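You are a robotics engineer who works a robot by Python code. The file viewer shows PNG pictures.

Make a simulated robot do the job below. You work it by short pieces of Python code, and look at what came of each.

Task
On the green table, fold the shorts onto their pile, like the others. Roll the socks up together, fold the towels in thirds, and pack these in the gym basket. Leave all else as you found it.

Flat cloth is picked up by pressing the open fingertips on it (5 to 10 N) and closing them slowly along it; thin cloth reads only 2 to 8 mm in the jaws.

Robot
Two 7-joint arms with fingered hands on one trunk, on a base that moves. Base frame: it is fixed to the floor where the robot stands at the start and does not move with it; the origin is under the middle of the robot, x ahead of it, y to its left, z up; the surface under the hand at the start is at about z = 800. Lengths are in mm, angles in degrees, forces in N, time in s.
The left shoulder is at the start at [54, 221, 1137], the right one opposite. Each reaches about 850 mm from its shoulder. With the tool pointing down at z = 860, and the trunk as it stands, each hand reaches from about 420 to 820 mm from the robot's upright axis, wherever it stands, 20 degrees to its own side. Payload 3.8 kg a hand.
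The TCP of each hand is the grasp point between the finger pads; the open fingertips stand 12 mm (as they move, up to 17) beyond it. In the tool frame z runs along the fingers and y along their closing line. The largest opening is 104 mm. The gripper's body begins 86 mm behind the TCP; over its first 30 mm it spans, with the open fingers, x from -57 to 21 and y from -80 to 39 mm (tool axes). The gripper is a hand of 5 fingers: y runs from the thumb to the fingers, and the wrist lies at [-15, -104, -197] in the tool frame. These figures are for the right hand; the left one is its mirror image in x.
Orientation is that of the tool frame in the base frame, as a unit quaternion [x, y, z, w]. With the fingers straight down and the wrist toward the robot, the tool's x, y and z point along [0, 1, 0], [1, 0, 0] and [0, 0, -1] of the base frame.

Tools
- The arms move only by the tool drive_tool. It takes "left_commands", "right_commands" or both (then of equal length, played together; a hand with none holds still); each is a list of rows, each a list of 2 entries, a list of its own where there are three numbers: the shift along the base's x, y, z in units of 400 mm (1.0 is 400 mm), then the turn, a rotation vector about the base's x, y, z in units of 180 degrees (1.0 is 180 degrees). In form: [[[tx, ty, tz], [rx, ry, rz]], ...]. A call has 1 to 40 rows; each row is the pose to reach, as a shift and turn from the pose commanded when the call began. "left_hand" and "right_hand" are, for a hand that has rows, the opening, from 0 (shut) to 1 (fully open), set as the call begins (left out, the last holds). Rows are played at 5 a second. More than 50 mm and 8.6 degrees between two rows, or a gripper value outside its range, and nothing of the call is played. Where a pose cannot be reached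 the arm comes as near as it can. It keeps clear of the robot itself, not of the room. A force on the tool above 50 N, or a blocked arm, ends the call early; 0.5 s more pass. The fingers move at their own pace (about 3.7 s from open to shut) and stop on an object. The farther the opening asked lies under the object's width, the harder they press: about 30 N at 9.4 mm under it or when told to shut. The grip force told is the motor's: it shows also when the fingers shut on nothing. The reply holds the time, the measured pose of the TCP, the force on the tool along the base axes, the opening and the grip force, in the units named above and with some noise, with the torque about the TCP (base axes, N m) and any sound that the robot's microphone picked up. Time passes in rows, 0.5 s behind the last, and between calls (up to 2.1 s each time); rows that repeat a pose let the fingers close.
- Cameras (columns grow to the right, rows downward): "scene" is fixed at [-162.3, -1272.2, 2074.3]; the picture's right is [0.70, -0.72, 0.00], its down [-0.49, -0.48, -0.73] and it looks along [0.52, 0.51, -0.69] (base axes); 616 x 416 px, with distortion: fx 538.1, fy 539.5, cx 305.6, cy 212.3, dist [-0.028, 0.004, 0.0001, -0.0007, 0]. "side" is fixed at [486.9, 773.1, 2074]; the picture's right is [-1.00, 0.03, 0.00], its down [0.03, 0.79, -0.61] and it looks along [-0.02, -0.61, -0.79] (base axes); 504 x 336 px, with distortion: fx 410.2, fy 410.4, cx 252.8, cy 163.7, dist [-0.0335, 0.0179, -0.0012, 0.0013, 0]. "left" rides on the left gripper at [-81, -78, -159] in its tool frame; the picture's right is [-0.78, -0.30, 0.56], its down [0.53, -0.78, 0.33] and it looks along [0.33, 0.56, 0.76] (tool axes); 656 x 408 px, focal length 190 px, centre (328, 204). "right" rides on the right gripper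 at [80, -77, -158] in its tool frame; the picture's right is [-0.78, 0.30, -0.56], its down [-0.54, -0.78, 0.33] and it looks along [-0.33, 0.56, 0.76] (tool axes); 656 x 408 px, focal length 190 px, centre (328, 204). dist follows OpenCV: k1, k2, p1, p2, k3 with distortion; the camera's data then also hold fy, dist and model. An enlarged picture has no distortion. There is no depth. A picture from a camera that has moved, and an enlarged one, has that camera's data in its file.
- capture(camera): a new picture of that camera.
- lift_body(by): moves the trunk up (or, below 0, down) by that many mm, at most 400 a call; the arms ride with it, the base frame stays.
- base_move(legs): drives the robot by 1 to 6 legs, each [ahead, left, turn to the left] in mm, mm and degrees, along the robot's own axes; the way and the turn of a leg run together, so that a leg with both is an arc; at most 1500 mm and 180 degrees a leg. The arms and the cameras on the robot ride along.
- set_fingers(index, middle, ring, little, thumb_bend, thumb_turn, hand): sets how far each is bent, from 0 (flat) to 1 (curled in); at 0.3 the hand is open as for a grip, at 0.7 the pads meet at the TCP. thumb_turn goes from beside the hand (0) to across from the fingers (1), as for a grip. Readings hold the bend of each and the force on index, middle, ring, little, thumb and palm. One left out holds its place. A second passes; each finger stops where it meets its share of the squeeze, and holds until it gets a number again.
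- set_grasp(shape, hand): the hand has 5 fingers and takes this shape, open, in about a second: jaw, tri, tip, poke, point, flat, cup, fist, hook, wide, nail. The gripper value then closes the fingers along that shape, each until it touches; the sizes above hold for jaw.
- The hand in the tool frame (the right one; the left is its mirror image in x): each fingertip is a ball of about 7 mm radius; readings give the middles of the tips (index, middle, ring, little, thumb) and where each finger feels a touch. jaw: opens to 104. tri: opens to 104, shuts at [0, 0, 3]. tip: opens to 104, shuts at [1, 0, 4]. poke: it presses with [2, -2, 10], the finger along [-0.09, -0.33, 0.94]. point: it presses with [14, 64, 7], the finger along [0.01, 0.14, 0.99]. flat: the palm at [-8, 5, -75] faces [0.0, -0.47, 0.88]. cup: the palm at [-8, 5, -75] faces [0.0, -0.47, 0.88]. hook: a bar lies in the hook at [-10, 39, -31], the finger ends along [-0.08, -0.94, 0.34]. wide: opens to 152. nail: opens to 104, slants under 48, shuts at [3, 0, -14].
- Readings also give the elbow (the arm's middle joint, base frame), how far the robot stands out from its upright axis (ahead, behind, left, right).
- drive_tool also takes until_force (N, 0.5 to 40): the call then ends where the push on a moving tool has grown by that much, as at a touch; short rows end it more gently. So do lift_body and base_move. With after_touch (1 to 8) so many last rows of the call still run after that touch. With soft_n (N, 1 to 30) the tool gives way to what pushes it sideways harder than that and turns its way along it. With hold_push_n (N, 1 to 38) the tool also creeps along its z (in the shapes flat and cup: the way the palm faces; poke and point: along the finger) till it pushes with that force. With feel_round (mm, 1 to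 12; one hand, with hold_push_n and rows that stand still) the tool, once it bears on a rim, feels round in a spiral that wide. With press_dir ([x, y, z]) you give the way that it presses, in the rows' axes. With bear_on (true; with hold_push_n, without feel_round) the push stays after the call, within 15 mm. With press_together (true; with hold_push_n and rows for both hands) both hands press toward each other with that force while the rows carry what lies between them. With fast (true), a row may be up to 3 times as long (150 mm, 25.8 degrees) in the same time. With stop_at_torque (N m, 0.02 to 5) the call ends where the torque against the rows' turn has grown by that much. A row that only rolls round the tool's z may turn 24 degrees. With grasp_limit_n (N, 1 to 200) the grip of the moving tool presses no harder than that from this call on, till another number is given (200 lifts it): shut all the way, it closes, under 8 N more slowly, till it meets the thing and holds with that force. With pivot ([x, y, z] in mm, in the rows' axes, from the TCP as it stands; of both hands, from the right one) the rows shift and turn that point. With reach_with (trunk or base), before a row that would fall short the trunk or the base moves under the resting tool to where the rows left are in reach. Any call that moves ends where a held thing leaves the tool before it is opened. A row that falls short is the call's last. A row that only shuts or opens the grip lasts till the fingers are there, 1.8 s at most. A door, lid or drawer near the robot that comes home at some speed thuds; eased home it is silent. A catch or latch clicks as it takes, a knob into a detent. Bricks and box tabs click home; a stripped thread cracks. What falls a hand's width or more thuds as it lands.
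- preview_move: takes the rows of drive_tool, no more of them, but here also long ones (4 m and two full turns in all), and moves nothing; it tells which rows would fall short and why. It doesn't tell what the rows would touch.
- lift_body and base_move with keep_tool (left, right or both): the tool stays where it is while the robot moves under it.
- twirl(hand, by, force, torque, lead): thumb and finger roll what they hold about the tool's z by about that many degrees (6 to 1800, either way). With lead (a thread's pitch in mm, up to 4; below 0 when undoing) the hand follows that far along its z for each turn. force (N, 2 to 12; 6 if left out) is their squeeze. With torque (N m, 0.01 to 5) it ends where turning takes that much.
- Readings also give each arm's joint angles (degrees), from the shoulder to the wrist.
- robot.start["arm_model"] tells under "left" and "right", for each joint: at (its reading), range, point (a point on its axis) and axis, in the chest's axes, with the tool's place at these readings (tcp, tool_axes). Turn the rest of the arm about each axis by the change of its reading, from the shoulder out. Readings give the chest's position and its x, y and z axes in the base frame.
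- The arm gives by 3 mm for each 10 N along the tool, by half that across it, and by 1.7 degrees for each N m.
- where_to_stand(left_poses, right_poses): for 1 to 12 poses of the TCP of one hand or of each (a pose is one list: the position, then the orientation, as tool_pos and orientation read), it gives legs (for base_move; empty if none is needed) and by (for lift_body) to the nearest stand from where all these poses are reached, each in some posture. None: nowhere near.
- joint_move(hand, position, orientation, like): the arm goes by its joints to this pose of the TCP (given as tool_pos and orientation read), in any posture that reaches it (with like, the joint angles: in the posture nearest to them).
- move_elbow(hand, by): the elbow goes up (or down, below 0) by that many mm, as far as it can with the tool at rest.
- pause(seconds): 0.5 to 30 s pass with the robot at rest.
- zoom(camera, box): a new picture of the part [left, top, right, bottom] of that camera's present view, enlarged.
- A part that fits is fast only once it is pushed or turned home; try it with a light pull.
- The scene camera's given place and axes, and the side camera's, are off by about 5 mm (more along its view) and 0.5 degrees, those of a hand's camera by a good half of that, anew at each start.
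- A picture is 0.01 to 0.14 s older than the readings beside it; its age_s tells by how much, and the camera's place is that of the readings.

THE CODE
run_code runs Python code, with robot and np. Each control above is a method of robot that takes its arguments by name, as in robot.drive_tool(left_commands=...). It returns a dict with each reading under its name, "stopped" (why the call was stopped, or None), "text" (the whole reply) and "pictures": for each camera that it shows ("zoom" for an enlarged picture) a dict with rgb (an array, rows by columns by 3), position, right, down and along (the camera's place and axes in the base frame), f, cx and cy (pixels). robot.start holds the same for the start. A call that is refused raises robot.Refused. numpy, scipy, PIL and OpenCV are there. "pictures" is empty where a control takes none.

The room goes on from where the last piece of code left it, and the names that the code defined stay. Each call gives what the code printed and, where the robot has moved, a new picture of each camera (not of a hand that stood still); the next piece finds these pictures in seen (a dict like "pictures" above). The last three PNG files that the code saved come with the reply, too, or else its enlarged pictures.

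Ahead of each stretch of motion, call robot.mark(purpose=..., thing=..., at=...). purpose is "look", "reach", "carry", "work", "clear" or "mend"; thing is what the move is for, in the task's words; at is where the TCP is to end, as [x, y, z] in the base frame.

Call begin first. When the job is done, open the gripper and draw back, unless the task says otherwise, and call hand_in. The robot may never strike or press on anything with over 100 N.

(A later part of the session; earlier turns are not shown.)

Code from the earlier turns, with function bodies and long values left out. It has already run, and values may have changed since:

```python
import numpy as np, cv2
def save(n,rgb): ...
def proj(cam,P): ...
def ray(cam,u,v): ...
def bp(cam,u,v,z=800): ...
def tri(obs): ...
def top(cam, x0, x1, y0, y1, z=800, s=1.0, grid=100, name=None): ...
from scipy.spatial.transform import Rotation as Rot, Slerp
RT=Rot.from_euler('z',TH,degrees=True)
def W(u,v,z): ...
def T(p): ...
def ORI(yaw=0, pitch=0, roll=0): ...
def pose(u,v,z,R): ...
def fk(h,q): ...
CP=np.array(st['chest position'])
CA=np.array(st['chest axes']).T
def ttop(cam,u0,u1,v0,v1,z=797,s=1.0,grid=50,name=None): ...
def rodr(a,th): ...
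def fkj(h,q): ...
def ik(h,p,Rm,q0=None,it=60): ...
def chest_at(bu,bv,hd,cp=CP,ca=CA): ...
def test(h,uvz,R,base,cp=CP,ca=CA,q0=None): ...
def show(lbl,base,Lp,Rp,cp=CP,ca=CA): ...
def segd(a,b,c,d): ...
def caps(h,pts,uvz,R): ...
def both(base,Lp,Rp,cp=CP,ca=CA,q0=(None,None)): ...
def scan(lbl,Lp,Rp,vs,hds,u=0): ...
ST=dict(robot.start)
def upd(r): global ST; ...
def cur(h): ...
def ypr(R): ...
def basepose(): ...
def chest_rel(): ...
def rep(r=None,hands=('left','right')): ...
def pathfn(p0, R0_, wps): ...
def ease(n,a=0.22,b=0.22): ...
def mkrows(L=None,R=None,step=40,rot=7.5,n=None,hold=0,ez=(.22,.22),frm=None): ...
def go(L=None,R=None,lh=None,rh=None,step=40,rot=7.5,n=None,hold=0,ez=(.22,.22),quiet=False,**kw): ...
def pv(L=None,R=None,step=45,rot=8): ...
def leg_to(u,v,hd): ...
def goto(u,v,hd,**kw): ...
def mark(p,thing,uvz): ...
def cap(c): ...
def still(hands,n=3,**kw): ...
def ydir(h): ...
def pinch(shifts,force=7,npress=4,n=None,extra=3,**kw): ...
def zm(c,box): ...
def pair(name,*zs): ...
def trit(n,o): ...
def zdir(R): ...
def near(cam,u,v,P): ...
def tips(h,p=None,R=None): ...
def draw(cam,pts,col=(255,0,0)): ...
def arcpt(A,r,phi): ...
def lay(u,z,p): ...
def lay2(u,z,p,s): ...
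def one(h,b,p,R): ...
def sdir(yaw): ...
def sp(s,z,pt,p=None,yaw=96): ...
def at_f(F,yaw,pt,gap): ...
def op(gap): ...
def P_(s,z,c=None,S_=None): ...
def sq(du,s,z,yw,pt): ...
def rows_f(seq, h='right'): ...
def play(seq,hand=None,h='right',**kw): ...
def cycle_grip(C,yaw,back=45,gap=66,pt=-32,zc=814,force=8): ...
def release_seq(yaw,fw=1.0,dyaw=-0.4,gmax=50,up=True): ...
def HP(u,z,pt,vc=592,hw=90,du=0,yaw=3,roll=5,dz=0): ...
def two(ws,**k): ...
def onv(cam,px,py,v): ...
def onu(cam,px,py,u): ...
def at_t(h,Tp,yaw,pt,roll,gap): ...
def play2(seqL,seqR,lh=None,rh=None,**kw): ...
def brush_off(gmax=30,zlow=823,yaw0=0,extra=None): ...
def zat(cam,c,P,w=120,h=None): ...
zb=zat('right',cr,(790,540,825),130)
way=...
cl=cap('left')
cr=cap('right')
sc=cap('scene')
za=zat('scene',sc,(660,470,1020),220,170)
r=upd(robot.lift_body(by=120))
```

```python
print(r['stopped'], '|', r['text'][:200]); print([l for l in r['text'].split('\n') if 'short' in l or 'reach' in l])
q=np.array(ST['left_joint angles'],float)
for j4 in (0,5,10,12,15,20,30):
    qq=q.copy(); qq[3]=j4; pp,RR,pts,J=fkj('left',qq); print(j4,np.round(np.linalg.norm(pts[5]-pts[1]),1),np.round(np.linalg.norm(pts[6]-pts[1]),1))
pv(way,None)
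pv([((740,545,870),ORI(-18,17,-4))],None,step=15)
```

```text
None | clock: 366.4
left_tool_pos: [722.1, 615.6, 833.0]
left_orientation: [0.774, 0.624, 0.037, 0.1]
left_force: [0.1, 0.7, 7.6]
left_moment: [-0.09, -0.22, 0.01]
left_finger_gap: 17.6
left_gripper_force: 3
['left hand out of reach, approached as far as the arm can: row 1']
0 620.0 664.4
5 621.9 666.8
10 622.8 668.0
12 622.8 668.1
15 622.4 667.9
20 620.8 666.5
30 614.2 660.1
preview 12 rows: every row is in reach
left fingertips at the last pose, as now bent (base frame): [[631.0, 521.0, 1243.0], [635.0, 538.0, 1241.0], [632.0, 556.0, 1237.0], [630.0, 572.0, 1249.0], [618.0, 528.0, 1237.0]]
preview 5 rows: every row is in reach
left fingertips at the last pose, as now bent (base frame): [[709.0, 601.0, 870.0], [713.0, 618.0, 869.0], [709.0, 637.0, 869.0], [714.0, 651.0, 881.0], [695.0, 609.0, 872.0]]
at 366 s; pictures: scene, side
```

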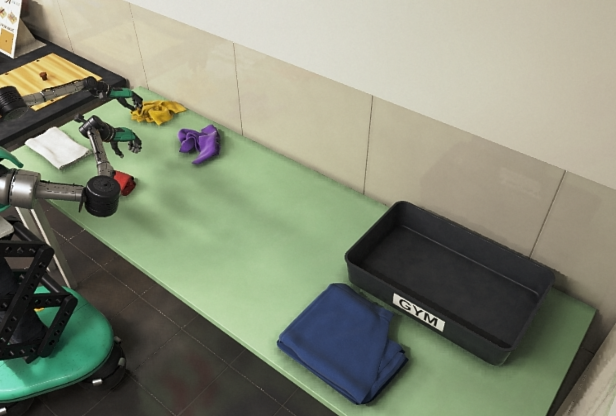

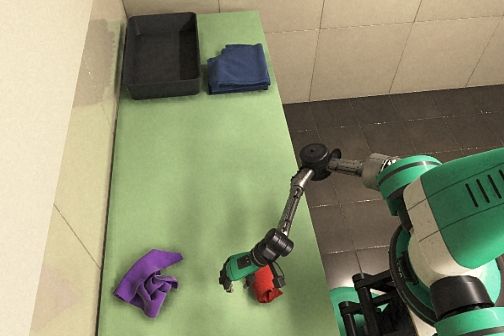

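```python
way=[((758,545,870),ORI(-18,17,-4)),((730,535,1000),ORI(-18,28,-4)),((700,510,1130),ORI(-18,38,-4)),((660,470,1230),ORI(-18,45,-4))]
r=pv(way,None)
if 'every row' in r['text']:
    mark('carry','yellow towel',way[-1][0])
    go(way,None,step=36,hold=1)
cl=cap('left'); cr=cap('right'); sc=cap('scene')
za=zat('scene',sc,(660,470,1020),220,170); save('a.png',za['rgb'])
```

```text
preview 12 rows: every row is in reach
left fingertips at the last pose, as now bent (base frame): [[631.0, 521.0, 1243.0], [635.0, 538.0, 1241.0], [632.0, 556.0, 1237.0], [630.0, 572.0, 1249.0], [618.0, 528.0, 1237.0]]
left [ 657.7  471.4 1225.2] ypr [-18.1  44.1  -4.2] F [-0.3 -0.3 -0.3] gap 16.8 gf 30.5 ff [0.0, 0.0, 0.1, 0.1, 0.0, 0.0] q [ 73  33 -30 101  37 -62  27] elb [ 288.  712. 1061.]
t 369.9 base [ -3.9 346.   -0.4] chest [   9.3    1.6 1150.4] snd []
at 370 s; pictures: scene, left, side, a.png
```

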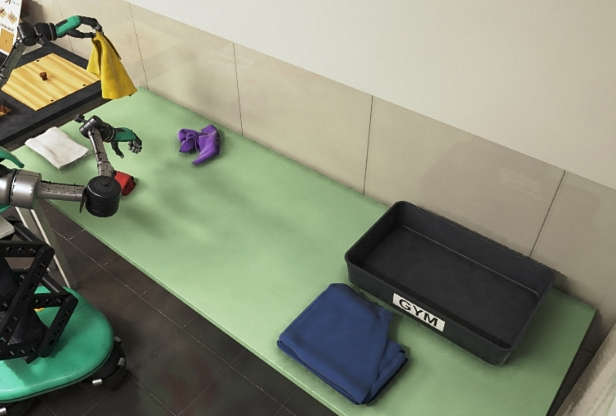

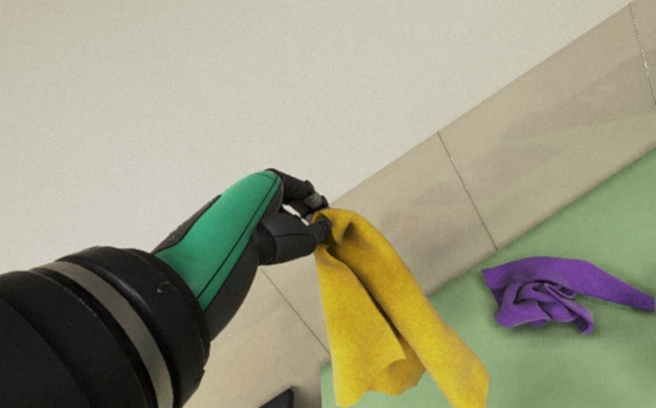

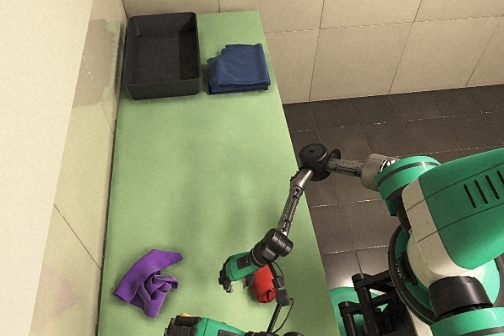

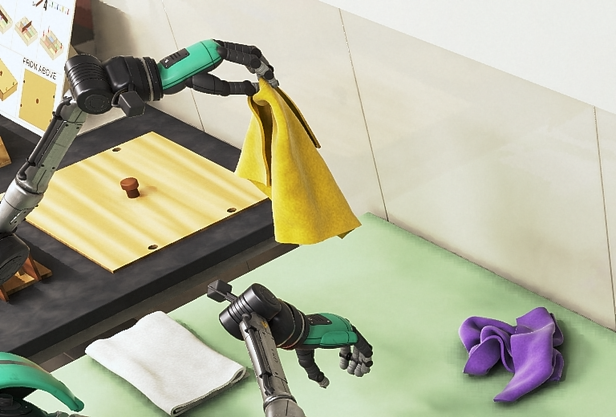

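```python
mark('carry','yellow towel',(552,-275,1225))
goto(-110,-400,0)
cl=cap('left'); cr=cap('right'); sc=cap('scene'); sd=cap('side')
Pc=cur('left')[0]-[0,0,150]
za=zat('scene',sc,Pc,200,150); zb=zat('side',sd,Pc,130,110); pair('a.png',za,zb)
```

```text
left [ 547.5 -272.8 1224.7] ypr [-18.   43.9  -4.2] F [ 0.1 -0.7 -0.4] gap 16.8 gf 30.1 ff [0.0, 0.1, 0.0, 0.0, 0.0, 0.1] q [ 73  33 -30 101  37 -62  27] elb [ 177.  -35. 1060.]
right [ 430.9 -478.   890.1] ypr [2.8 4.  4.8] F [-0.   0.6 -0.1] gap 30.4 gf 0.0 ff [0.1, 0.0, 0.1, 0.0, 0.0, 0.0] q [ 71  42 -70 111  37 -74  66] elb [ 146. -796. 1044.]
t 375.0 base [-116.3 -398.4   -0.4] chest [  11.6   -0.4 1150.5] snd []
at 375 s; pictures: scene, right, left, side, a.png
```

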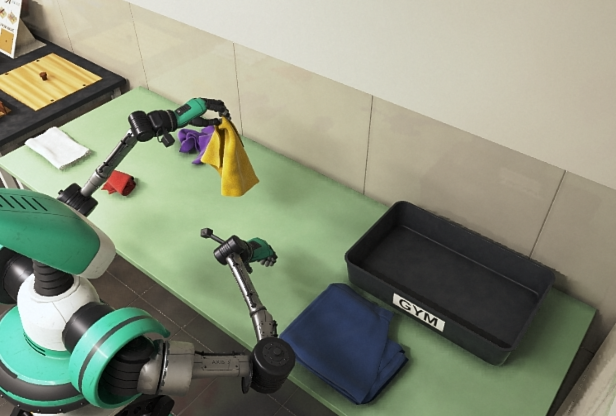

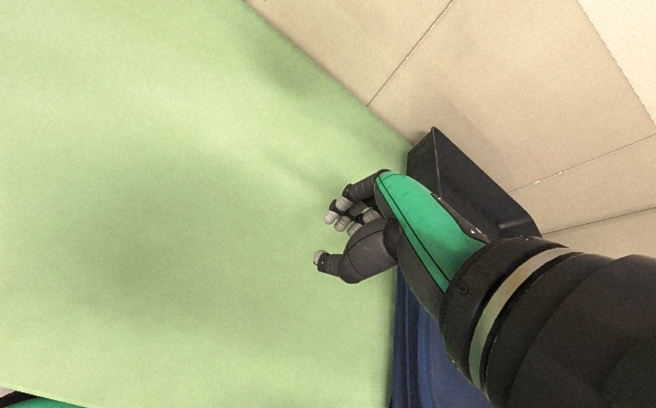

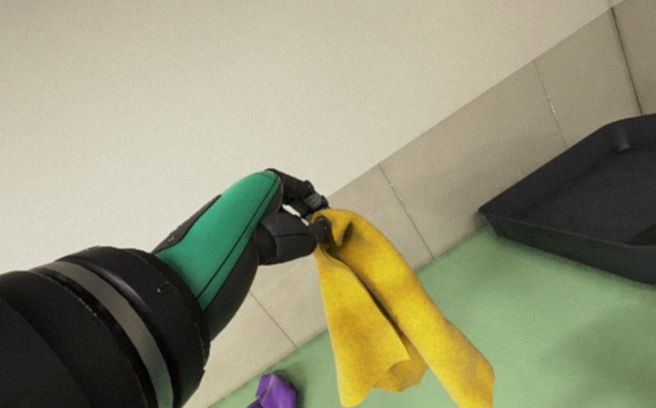

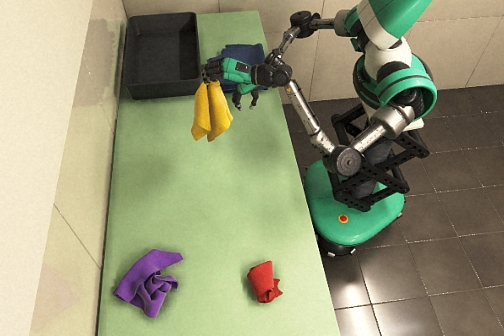

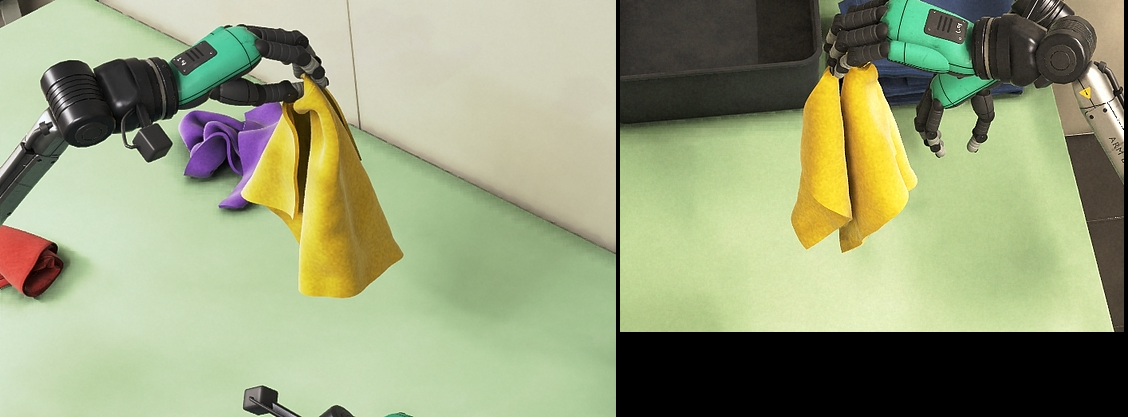

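```python
za=zm('scene',[180,108,280,204]); zb=zm('side',[180,76,250,148]); zc=zm('left',[290,195,520,408]); pair('a.png',za,zb); save('b.png',zc['rgb'])
print(za['rgb'].shape,zb['rgb'].shape)
```

```text
(417, 616, 3) (332, 504, 3)
at 378 s; pictures: a.png, b.png
```

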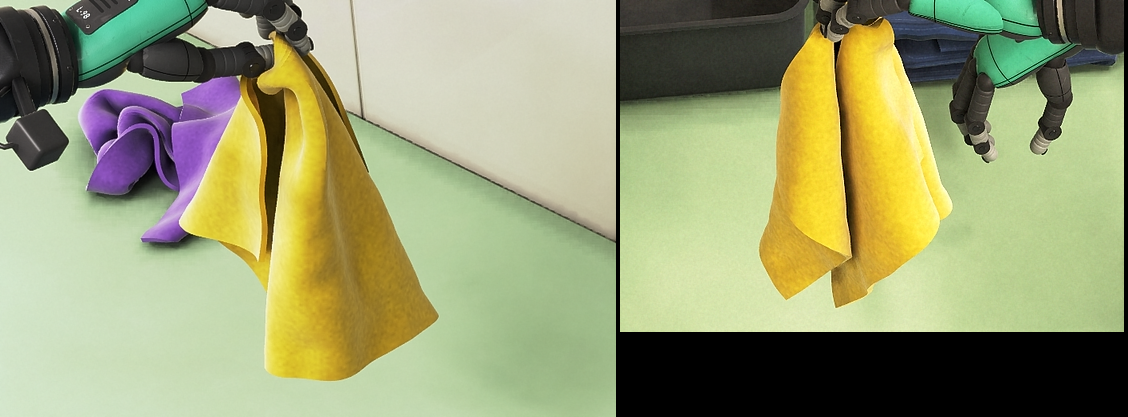

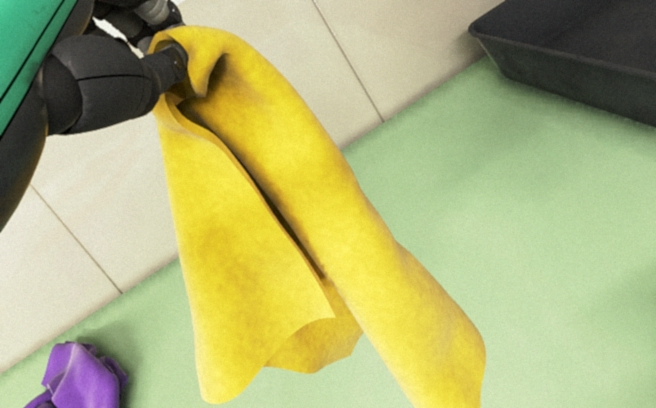

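```python
Lc=trit('L',[(za,262,262),(zc,335,317)])
F1=trit('F1',[(za,180,225),(zc,210,403)]); trit('F1',[(za,180,225),(zc,210,403),(zb,952-620,210)])
trit('M?',[(zc,350,355),(zb,836-620,307)]); trit('M2',[(zc,315,372),(zb,836-620,307)])
trit('F2',[(zc,315,372),(zb,938-620,232)])
print('top',cur('left')[0],tips('left'))
for n,(x,y) in dict(a=(166,300),b=(230,258),c=(216,307),d=(140,255)).items():
    print(n,[onv(zb,x,y,v) for v in (-150,-200,-250,-300)])
for n,(x,y) in dict(a=(438,318),b=(350,378),c=(267,373),d=(266,290)).items():
    print(n,[onv(za,x,y,v) for v in (-250,-300,-350,-400)])
```

```text
L [ 527.1 -270.4 1072.3] [array([ 0.5, -1. ]), array([0.9, 1.7])]
F1 [ 534.  -180.3 1057.2] [array([ 1.7, -2.6]), array([1.3, 5.3])]
F1 [ 505.4 -208.8 1095.3] [array([ -7.9, -10.5]), array([18.8, -2.6]), array([-0.7,  3.9])]
M? [ 594.2 -255.1  950.4] [array([-1.1, -6.9]), array([4.1, 2.9])]
M2 [ 588.6 -230.8  972.7] [array([ -2.3, -18. ]), array([10.9,  7. ])]
F2 [ 519.6 -241.  1049.8] [array([ 1.8, 17.2]), array([-7.6, -5.1])]
top [ 547.5 -272.8 1224.7] [[ 567.5 -285.3 1241. ]
 [ 571.4 -267.5 1240.4]
 [ 571.6 -250.9 1237.8]
 [ 570.1 -234.7 1248.3]
 [ 554.9 -277.3 1237.3]]
a [array([ 626.5, -150. , 1086.9]), array([ 630.4, -200. , 1030.4]), array([ 634.4, -250. ,  973.9]), array([ 638.3, -300. ,  917.4])]
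b [array([ 579.2, -150. , 1123.3]), array([ 580.4, -200. , 1068.9]), array([ 581.6, -250. , 1014.6]), array([ 582.9, -300. ,  960.2])]
c [array([ 592.9, -150. , 1074.5]), array([ 595. , -200. , 1017.3]), array([ 597. , -250. ,  960.1]), array([ 599. , -300. ,  902.9])]
d [array([ 638.7, -150. , 1134.7]), array([ 643.3, -200. , 1081. ]), array([ 648. , -250. , 1027.2]), array([ 652.6, -300. ,  973.5])]
a [array([ 710.4, -250. ,  890.3]), array([ 660.8, -300. ,  949.4]), array([ 611.3, -350. , 1008.5]), array([ 561.8, -400. , 1067.6])]
b [array([ 612.2, -250. ,  895.4]), array([ 567.6, -300. ,  954.2]), array([ 522.9, -350. , 1013.1]), array([ 478.3, -400. , 1072. ])]
c [array([ 533.5, -250. ,  954.7]), array([ 492.8, -300. , 1010.6]), array([ 452.1, -350. , 1066.5]), array([ 411.4, -400. , 1122.4])]
d [array([ 543.3, -250. , 1025.8]), array([ 502.1, -300. , 1078.2]), array([ 461. , -350. , 1130.6]), array([ 419.8, -400. , 1182.9])]
at 378 s; pictures: none, as the robot has not moved
```

```python
def HS(h,psi,el=0,tw=0):
    # hand level, pointing at heading psi, raised by el; index finger on top (handshake), tw: extra turn about tool z
    z=np.array([np.cos(np.radians(psi))*np.cos(np.radians(el)),np.sin(np.radians(psi))*np.cos(np.radians(el)),np.sin(np.radians(el))])
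    up=np.array([0,0,1.])-z*z[2]; up/=np.linalg.norm(up); x=up if h=='right' else -up; y=np.cross(z,x)
    return RT*Rot.from_matrix(np.c_[x,y,z])*Rot.from_euler('z',tw,degrees=True)
b=basepose(); q0=ST['right_joint angles']
for P in [(500,-400,960),(590,-265,965)]:
  for psi in (20,45,70,90,110):
    for el in (-30,0,20):
        q,e,m,pts=test('right',P,HS('right',psi,el),b,q0=q0); print(P,psi,el,round(e),round(m),np.round(q),np.round(pts[3]),both(b,cur('left'),(np.array(P,float),HS('right',psi,el))))
```

```text
(500, -400, 960) 20 -30 0 17 [ 37.  -6. -40.  98. -43. -86. 122.] [  92. -570.  893.] (43, 17, 145)
(500, -400, 960) 20 0 0 14 [ 24.  -5. -40.  94. -72. -60. 158.] [  37. -577.  864.] (43, 14, 219)
(500, -400, 960) 20 20 78 0 [ 30.   0. -47.  81. -89. -65. 172.] [  62. -599.  872.] None
(500, -400, 960) 45 -30 0 32 [ 36.   9. -36. 109. -14. -69. 108.] [  89. -650.  888.] (43, 31, 169)
(500, -400, 960) 45 0 0 18 [ 15.  -5. -23. 104. -36. -25. 121.] [  -6. -584.  851.] (43, 18, 251)
(500, -400, 960) 45 20 0 5 [ 11. -18. -13.  92.  13.   9.  71.] [ -22. -526.  862.] (43, 6, 261)
(500, -400, 960) 70 -30 0 39 [ 46.  29. -41. 105.  26. -49.  93.] [ 113. -744.  938.] (43, 39, 202)
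(500, -400, 960) 70 0 0 44 [ 29.  21. -31.  99.  30. -15.  90.] [  55. -713.  885.] (43, 42, 260)
(500, -400, 960) 70 20 0 43 [ 30.  20. -38.  88.  40.  13.  90.] [  59. -705.  885.] (43, 46, 262)
(500, -400, 960) 90 -30 0 51 [ 59.  36. -51.  93.  70. -36.  59.] [ 138. -776.  992.] (43, 51, 229)
(500, -400, 960) 90 0 0 40 [ 35.  17. -23.  85.  96. -35.  23.] [  85. -697.  896.] (43, 38, 259)
(500, -400, 960) 90 20 0 23 [ 30.   0.  -8.  75. 110. -45.   4.] [  68. -619.  875.] (43, 23, 261)
(500, -400, 960) 110 -30 0 47 [ 60.  24. -38.  73.  94. -57.  19.] [ 163. -723.  982.] (43, 44, 239)
(500, -400, 960) 110 0 0 32 [ 48.   9. -16.  60. 104. -65.   8.] [ 142. -660.  932.] (43, 31, 258)
(500, -400, 960) 110 20 0 23 [ 46.   0.  -4.  50. 110. -70.   3.] [ 138. -619.  924.] (43, 23, 261)
(590, -265, 965) 20 -30 4 0 [ 74. -23. -60.  40. -19. -79. 150.] [ 179. -484. 1043.] None
(590, -265, 965) 20 0 79 0 [ 58. -23. -47.  37. -69. -65. 172.] [ 148. -487.  983.] None
(590, -265, 965) 20 20 264 0 [ 64. -23. -55.  16. -80. -70. 172.] [ 159. -485. 1001.] None
(590, -265, 965) 45 -30 0 16 [ 63.  -7. -52.  66. -13. -62. 126.] [ 179. -562.  984.] (43, 16, 81)
(590, -265, 965) 45 0 0 8 [ 43. -15. -34.  63. -65. -31. 161.] [ 114. -527.  923.] (43, 8, 170)
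(590, -265, 965) 45 20 0 6 [ 50. -17. -40.  42.  70.  39.  44.] [ 133. -516.  945.] (43, 7, 218)
(590, -265, 965) 70 -30 0 27 [ 67.   4. -54.  67.  21. -41.  99.] [ 194. -619.  997.] (43, 27, 91)
(590, -265, 965) 70 0 0 20 [ 50.  -3. -37.  62.  18.  -8.  93.] [ 144. -587.  933.] (43, 19, 182)
(590, -265, 965) 70 20 0 19 [ 57.  -4. -54.  44.  49.  25.  89.] [ 164. -579.  957.] (43, 21, 218)
(590, -265, 965) 90 -30 0 28 [ 75.   5. -59.  52.  74. -31.  49.] [ 211. -624. 1034.] (43, 27, 102)
(590, -265, 965) 90 0 0 16 [ 60.  -7. -26.  41. 105. -31.   1.] [ 177. -575.  976.] (43, 16, 193)
(590, -265, 965) 90 20 11 3 [ 64. -20.  14.  19. 106. -48. -26.] [ 180. -530. 1001.] None
(590, -265, 965) 110 -30 24 6 [ 86. -12. -37.   8.  98. -54.  -7.] [ 217. -543. 1100.] None
(590, -265, 965) 110 0 50 14 [ 69.  -9. -21.  25. 108. -56.  -6.] [ 198. -565. 1017.] None
(590, -265, 965) 110 20 67 2 [ 74. -15.  -7.   4. 121. -65. -19.] [ 204. -544. 1045.] None
at 378 s; pictures: none, as the robot has not moved
```

```python
Lw=[((480,-325,1272),ORI(-85,40,-4))]; Rw=[((470,-545,985),HS('right',80,-5))]
print(both(b,Lw[-1],Rw[-1],q0=(ST['left_joint angles'],ST['right_joint angles'])))
r=pv(Lw,Rw)
if 'every row' in r['text']:
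    mark('reach','yellow towel',Rw[-1][0])
    go(Lw,Rw,rh=op(60),rot=6.5,hold=1)
    def views(Pc,ws=(130,90,220,220),names=('scene','side','right','left')):
        out={}
        for n,w in zip(names,ws):
            c=cap(n); out[n]=zat(n,c,Pc,w,w*0.75)
        return out
    V=views(cur('left')[0]-[0,20,200],(150,100,300,300)); pair('a.png',V['scene'],V['side']); pair('b.png',V['right'],V['left'])
```

```text
(25, 42, 326)
preview 13 rows: every row is in reach
left fingertips at the last pose, as now bent (base frame): [[506.0, -303.0, 1288.0], [524.0, -298.0, 1286.0], [539.0, -290.0, 1285.0], [553.0, -283.0, 1295.0], [508.0, -288.0, 1284.0]]
right fingertips at the last pose, as now bent (base frame): [[541.0, -496.0, 991.0], [541.0, -498.0, 974.0], [540.0, -503.0, 957.0], [541.0, -517.0, 943.0], [496.0, -494.0, 985.0]]
left [ 479.9 -325.  1272.2] ypr [-84.8  39.9  -4.2] F [ 0.   0.4 -1. ] gap 16.0 gf 30.1 ff [0.0, 0.0, 0.0, 0.1, 0.0, 0.1] q [ 95  17 -21  49 104 -91 -43] elb [ 220. -105. 1156.]
right [ 469.5 -545.3  985.2] ypr [-12.8  -3.   84.9] F [-0.3  0.3 -0.3] gap 58.4 gf 0.1 ff [0.0, 0.1, 0.0, 0.0, 0.1, 0.0] q [ 32  54 -31 101 122 -18  22] elb [  28. -848.  985.]
t 382.5 base [-116.3 -398.3   -0.4] chest [  11.8   -1.  1149.4] snd []
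at 383 s; pictures: scene, right, left, side, a.png, b.png
```

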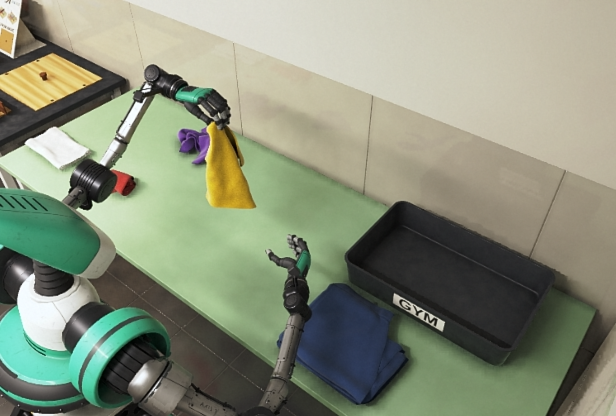

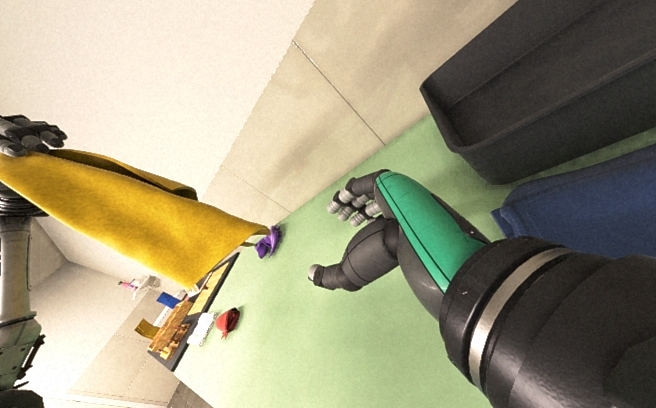

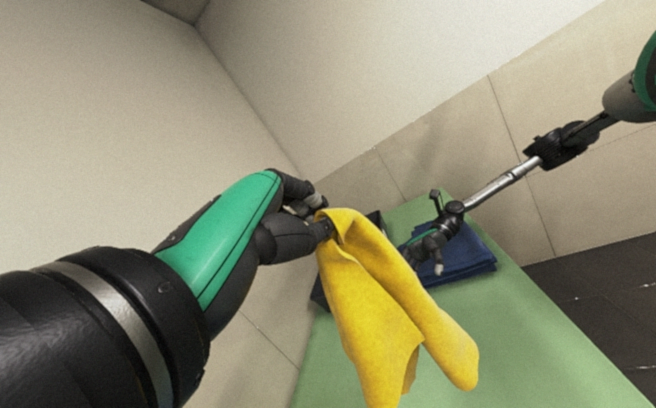

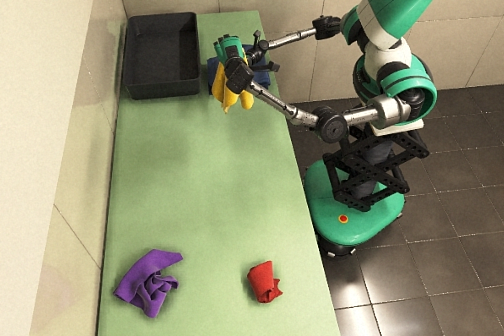

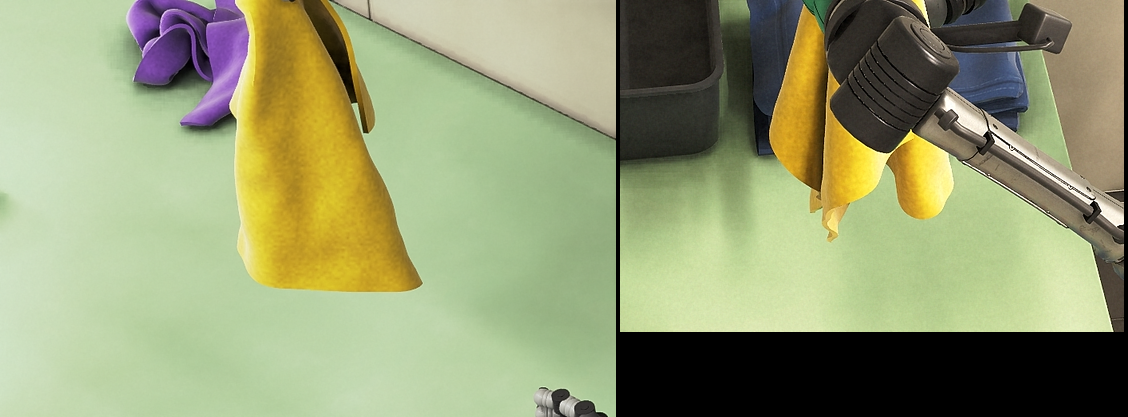

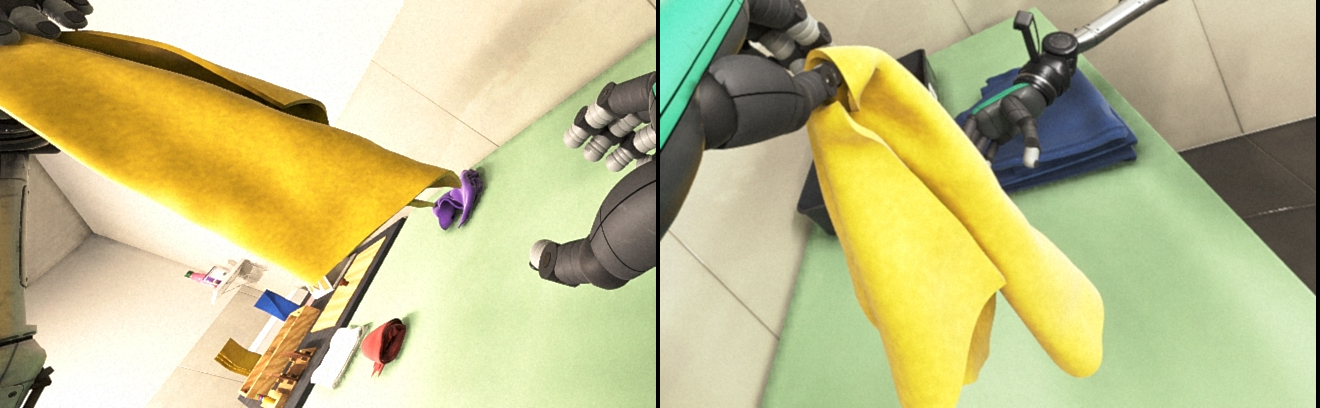

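```python
zr=zm('right',[140,150,300,290]); zs=zm('scene',[200,135,270,215]); zd=zm('side',[205,75,255,120]); pair('a.png',zs,zd); save('b.png',zr['rgb'])
Vr,Vs,Vd,Vl=V['right'],V['scene'],V['side'],V['left']
trit('A',[(Vs,366,132),(Vr,287,104)]); trit('A',[(Vs,366,132),(Vr,326,115)])
trit('fold',[(Vs,421,287),(Vr,443,174)]); trit('N',[(Vd,192,211),(Vr,460,187)]); trit('N',[(Vd,212,241),(Vr,460,187)]); trit('M',[(Vd,212,241),(Vr,432,207)]);trit('M',[(Vd,192,211),(Vr,432,207)])
trit('L',[(Vl,343,288),(Vd,273,157)]); trit('lobe',[(Vs,260,287),(Vr,320,287)]); print(tips('left'))
```

```text
A [ 521.9 -375.8 1139.6] [array([ 2.8, -1.5]), array([-1.2,  2.9])]
A [ 541.4 -354.8 1117.2] [array([ 3.1, -1.6]), array([-1.2,  2.9])]
fold [ 510.3 -429.2 1019.8] [array([ 0.1, -0.2]), array([-0.1,  0.2])]
N [ 531.9 -388.4  990.6] [array([1. , 0.5]), array([ 0.2, -1. ])]
N [ 528.9 -368.9  981.7] [array([-12.9,  -6.1]), array([-2.7, 12. ])]
M [ 519.3 -347.3  995. ] [array([-0.2, -0. ]), array([-0. ,  0.1])]
M [ 522.4 -368.4 1003.2] [array([13.4,  5.4]), array([  3.3, -12.8])]
L [ 465.5 -326.8 1098.4] [array([-4.6, -3.5]), array([2.7, 2.7])]
lobe [ 420.8 -350.4 1041.7] [array([ 2.3, -3.2]), array([-0.3,  4.3])]
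[[ 476.3 -349.4 1286.9]
 [ 493.6 -344.  1285. ]
 [ 510.1 -340.3 1284.7]
 [ 524.  -332.7 1295.1]
 [ 477.4 -334.6 1284.3]]
at 384 s; pictures: a.png, b.png
```

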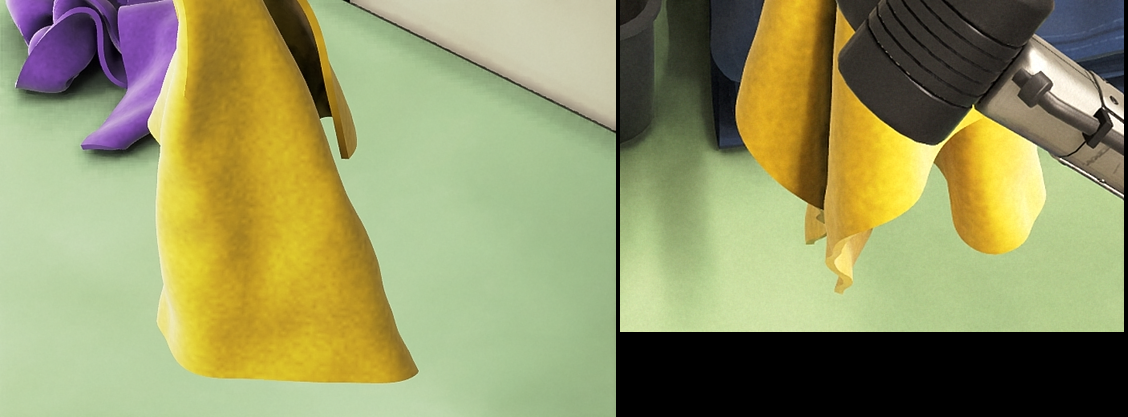

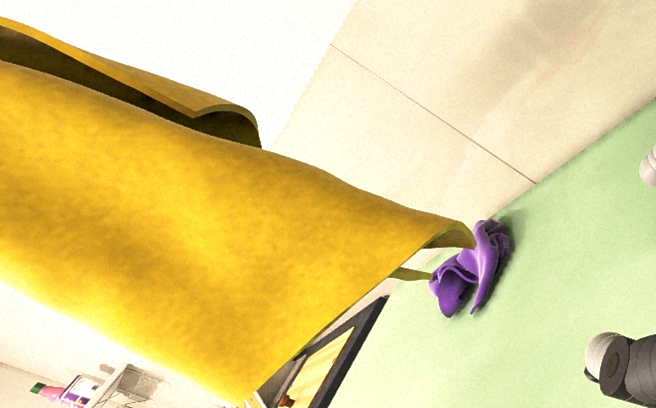

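```python
Rn=HS('right',68,14); zt=(RT.inv()*Rn).apply([0,0,1])
Ng=np.array([532,-388,991.])+[0,0,17]-12*zt*[1,1,0]
Rw=[(Ng-75*zt,Rn)]
r=pv(None,Rw+[(Ng,Rn)])
if 'every row' in r['text']:
    mark('reach','yellow towel',Ng)
    go(None,Rw,rh=op(40),step=22,hold=1)
    V=views(Ng,(80,60,170,200)); pair('a.png',V['scene'],V['side']); pair('b.png',V['right'],V['left'])
```

```text
preview 6 rows: every row is in reach
right fingertips at the last pose, as now bent (base frame): [[598.0, -356.0, 1015.0], [600.0, -352.0, 998.0], [600.0, -351.0, 981.0], [601.0, -361.0, 964.0], [527.0, -334.0, 1008.0]]
right [ 500.2 -466.2  990. ] ypr [ 157.6 -179.9   75.9] F [-0.8  0.4  0. ] gap 38.4 gf 0.1 ff [0.1, 0.0, 0.0, 0.1, 0.0, 0.1] q [ 24  24 -24  98 116  -4  11] elb [  31. -727.  889.]
t 385.5 base [-116.3 -398.3   -0.4] chest [  11.6   -1.2 1149.5] snd []
at 386 s; pictures: scene, right, side, a.png, b.png
```

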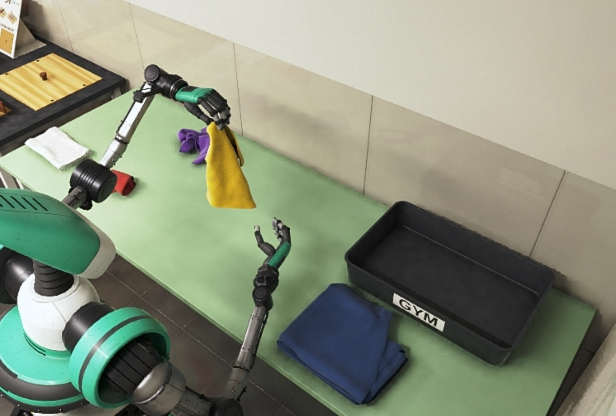

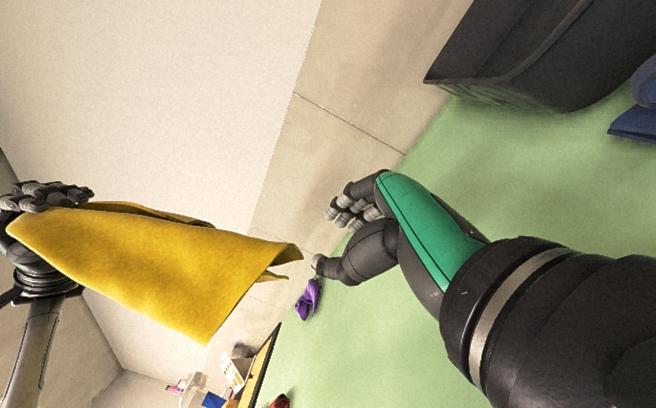

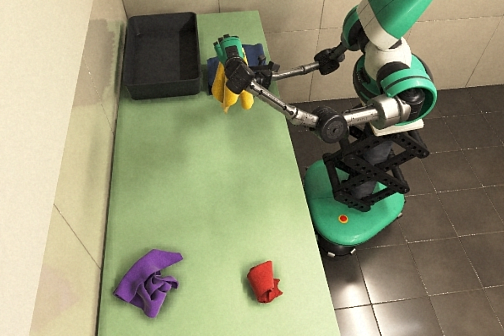

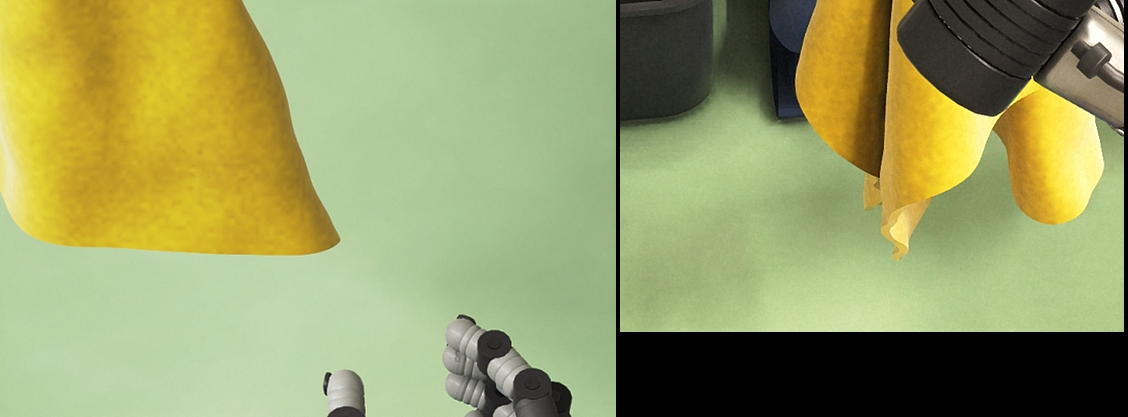

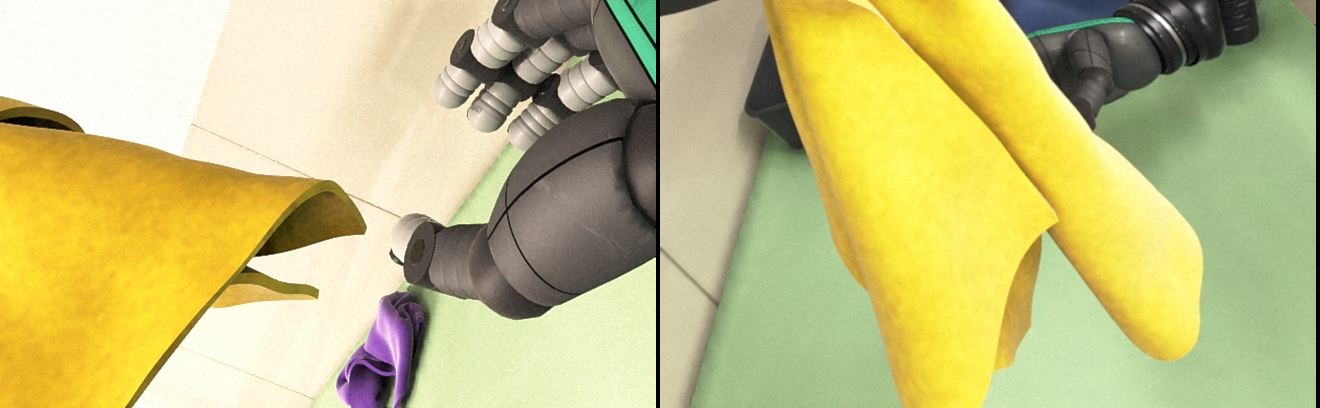

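```python
V0r=Vr; Vr,Vs,Vd,Vl=V['right'],V['scene'],V['side'],V['left']
N1=trit('N',[(Vd,868-620,210),(Vr,366,232)]); trit('N',[(Vd,868-620,210),(Vr,366,232),(zr,472,247)]); trit('N rr',[(Vr,366,232),(zr,472,247)])
Fo=trit('fold',[(Vs,340,240),(Vr,330,182)]); trit('M',[(Vd,898-620,261),(Vr,318,293)])
p,R=cur('right'); Rt=(RT.inv()*R)
print(Rt.inv().apply(N1-p),Rt.inv().apply(Fo-p))
print([np.round(proj(Vr,W(*t))) for t in tips('right')])
```

```text
N [ 531.6 -389.8  990. ] [array([1.6, 1.4]), array([-0.2, -2.8])]
N [ 531.4 -389.1  990.6] [array([1.9, 1.5]), array([-2.3, -2.2]), array([ 1.7, -0.4])]
N rr [ 533.2 -385.4  989.5] [array([-2. ,  0.4]), array([ 1.5, -0. ])]
fold [ 516.7 -424.1 1014.3] [array([-0.4, -0.1]), array([ 0.1, -0.2])]
M [ 521.2 -349.5  994.1] [array([-1.6, -0.9]), array([0., 2.])]
[-20.1  -0.4  80.1] [12.5 -1.  49.8]
[array([436.,  93.]), array([474., 120.]), array([517., 140.]), array([571., 148.]), array([398., 255.])]
at 386 s; pictures: none, as the robot has not moved
```

```python
p,R=cur('right'); tg=p+(RT.inv()*R).apply([-2.5,0,76])
mark('reach','yellow towel',tg)
go(None,[(tg,R)],step=18,quiet=True)
r=still(['right'],7,right_hand=0.0); rep(r,['right']); print(ST['right_fingertips'])
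V=views(tg,(80,60,170,200)); pair('a.png',V['scene'],V['side']); pair('b.png',V['right'],V['left'])
```

```text
right [ 529.2 -397.9 1005.6] ypr [ 157.6 -179.9   75.9] F [-0.7  0.4  0. ] gap 0.0 gf 29.8 ff [0.0, 0.0, 0.0, 0.0, 0.0, 0.1] q [ 35  19 -36  90 121   4   7] elb [  81. -701.  904.]
t 390.9 base [-116.3 -398.3   -0.4] chest [  11.6   -1.  1150.4] snd []
[[7.5, 5.3, 5.8], [-10.5, -5.4, -1.0], [-28.1, -1.2, 0.8], [-41.4, 1.4, -12.6], [-0.1, -3.7, 4.1]]
at 391 s; pictures: scene, right, side, a.png, b.png
```

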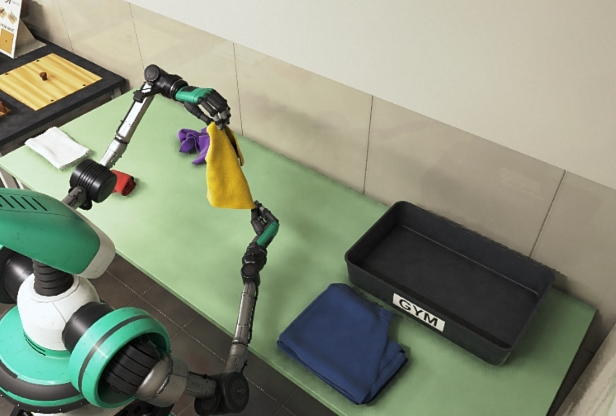

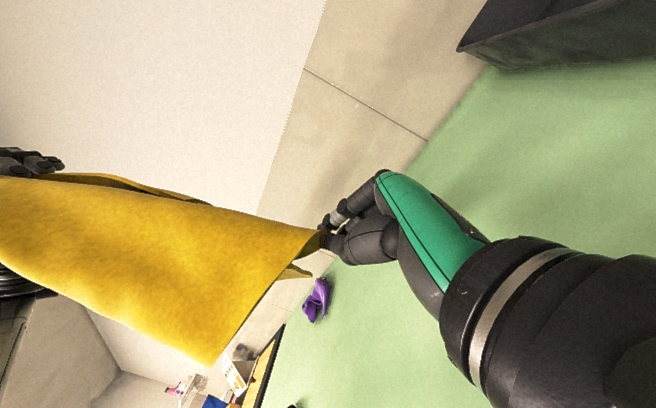

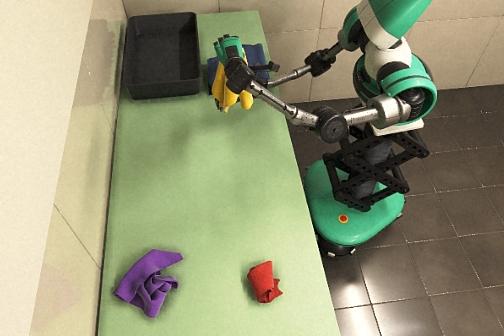

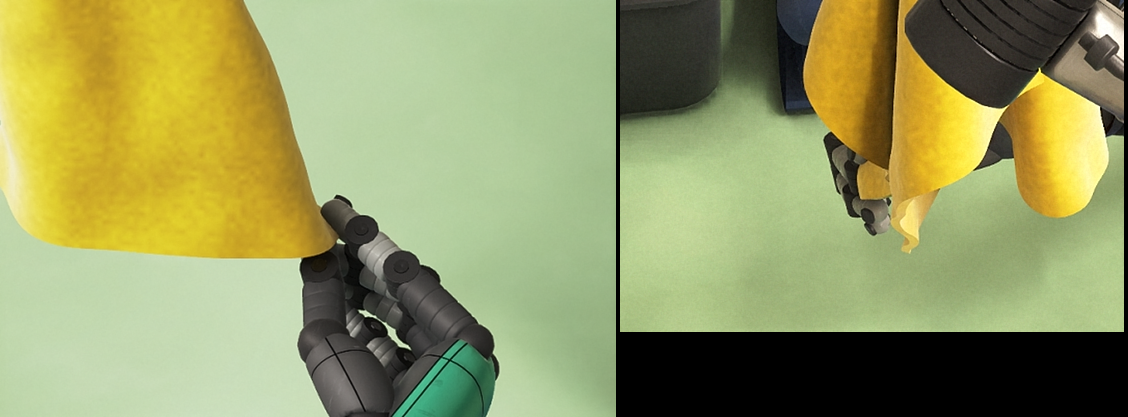

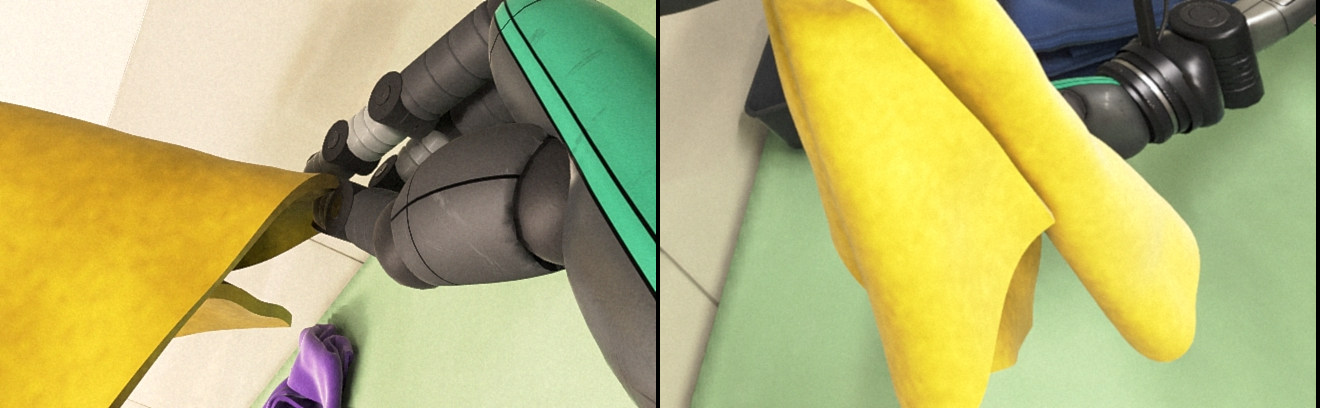

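```python
from scipy.spatial.transform import Slerp
Rl0=cur('left')[1]; Rl1=HS('left',-75,-10); Rlm=Slerp([0,1],Rot.concatenate([Rl0,Rl1]))(0.5)
Lw=[((478,-275,1235),Slerp([0,1],Rot.concatenate([Rl0,Rl1]))(0.25)),((470,-255,1150),Rlm)]
Rw=[((520,-455,1120),HS('right',68,-12)),((505,-460,1290),HS('right',66,-45))]
L2=[((455,-235,1085),Slerp([0,1],Rot.concatenate([Rl0,Rl1]))(0.75)),((435,-230,1040),Rl1)]
for l,r_ in zip(Lw+L2,Rw+[Rw[-1]]*2): print(both(b,l,r_))
r=pv(Lw+L2,Rw+[Rw[-1]]*2)
if 'every row' in r['text']:
    mark('work','yellow towel',Rw[-1][0])
    go(Lw,Rw,step=36,quiet=True)
    mark('reach','yellow towel',L2[-1][0])
    go(L2,None,lh=op(50),n=10,ez=(.45,.2),hold=1); rep(None,['right'])
    V=views((500,-440,1080),(230,170,330,330)); pair('a.png',V['scene'],V['side']); pair('b.png',V['right'],V['left'])
```

```text
(34, 36, 178)
(46, 34, 210)
(39, 34, 269)
(26, 34, 307)
preview 15 rows: right hand would fall short: row 8, 9, 10, 11, 12, 13, 14, 15 (row 8: joint 3, 5 at its end (1 is at the shoulder); short by 10.0 mm and 2.0 degrees; another posture of the arm reaches the last pose; with reach_with the robot looks for a place from which the rows are in reach)
left fingertips at the last pose, as now bent (base frame): [[482.0, -183.0, 1046.0], [477.0, -180.0, 1029.0], [474.0, -176.0, 1013.0], [472.0, -161.0, 1001.0], [468.0, -181.0, 1045.0]]
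right fingertips at the last pose, as now bent (base frame): [[553.0, -404.0, 1292.0], [538.0, -417.0, 1282.0], [538.0, -429.0, 1270.0], [534.0, -447.0, 1269.0], [542.0, -407.0, 1288.0]]
at 391 s; pictures: scene, side
```

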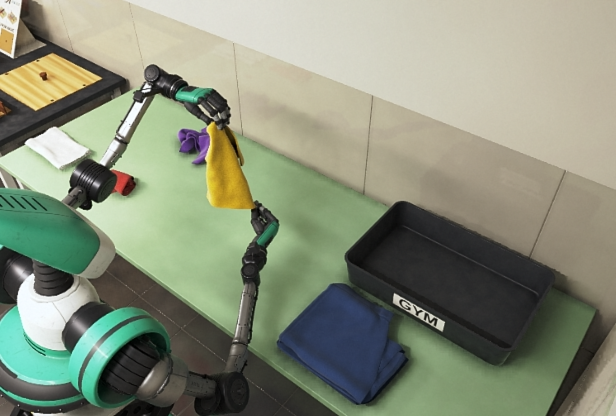

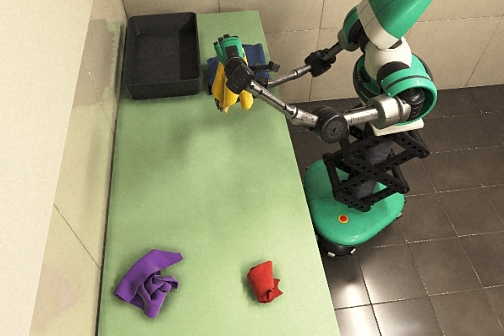

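```python
def okp(L,R,**k):
    a=mkrows(L,R,k.get('step',36),k.get('rot',7.5)); r=robot.preview_move(**a); return r['text'].split('\n')[0][:170]
for mid,end in [((85,5),(85,-40)),((90,0),(75,-45)),((85,-5),(70,-45)),((80,0),(80,-30)),((95,0),(90,-45))]:
    Rw=[((520,-455,1110),HS('right',*mid)),((505,-460,1290),HS('right',*end))]
    print(mid,end,okp(Lw,Rw), np.round(test('right',*Rw[-1],b)[0]))
```

```text
(85, 5) (85, -40) every row is in reach [104.  31. -48.  76.  80. -75.  65.]
(90, 0) (75, -45) every row is in reach [110.  31. -56.  79.  74. -78.  77.]
(85, -5) (70, -45) every row is in reach [111.  32. -58.  82.  70. -79.  83.]
(80, 0) (80, -30) every row is in reach [ 95.  33. -40.  85.  73. -71.  76.]
(95, 0) (90, -45) every row is in reach [108.  29. -50.  69.  84. -78.  56.]
at 391 s; pictures: scene, side
```

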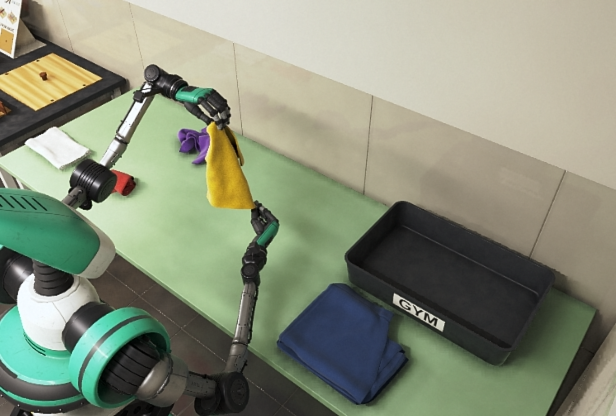

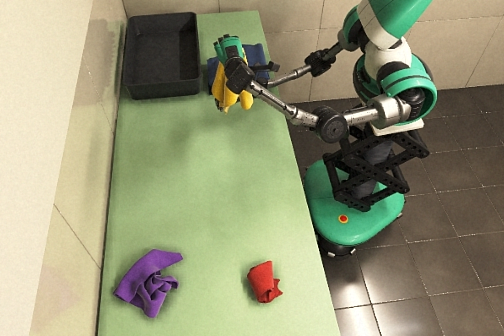

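```python
Rw=[((520,-455,1110),HS('right',85,-3)),((505,-460,1290),HS('right',75,-45))]
t=okp(Lw+L2,Rw+[Rw[-1]]*2); t2=okp(Lw,Rw); print(t,t2)
if 'every row' in t and 'every row' in t2:
    mark('work','yellow towel',Rw[-1][0])
    go(Lw,Rw,step=36,quiet=True)
    mark('reach','yellow towel',L2[-1][0])
    go(L2,None,lh=op(50),n=10,ez=(.45,.2),hold=1); rep(None,['right'])
    V=views((500,-440,1080),(230,170,330,330)); pair('a.png',V['scene'],V['side']); pair('b.png',V['right'],V['left'])
```

```text
every row is in reach every row is in reach
left [ 434.6 -230.3 1039.6] ypr [ 14.9  -0.  -79.9] F [-0.3  1.6  0.3] gap 49.6 gf 0.0 ff [0.0, 0.1, 0.0, 0.1, 0.1, 0.0] q [ 15  46  -2 117  78 -35  59] elb [-10.  29. 945.]
t 396.4 base [-116.3 -398.3   -0.4] chest [  11.6   -1.  1150.2] snd []
right [ 505.  -460.3 1289.8] ypr [-14.8  -0.1  44.8] F [-0.4  0.3 -0.6] gap 0.0 gf 29.9 ff [0.0, 0.0, 0.0, 0.1, 0.0, 0.0] q [ 150   33 -119   80  118  -46   73] elb [ 103. -760. 1339.]
t 396.4 base [-116.3 -398.3   -0.4] chest [  11.6   -1.  1150.2] snd []
at 397 s; pictures: scene, right, left, side, a.png, b.png
```

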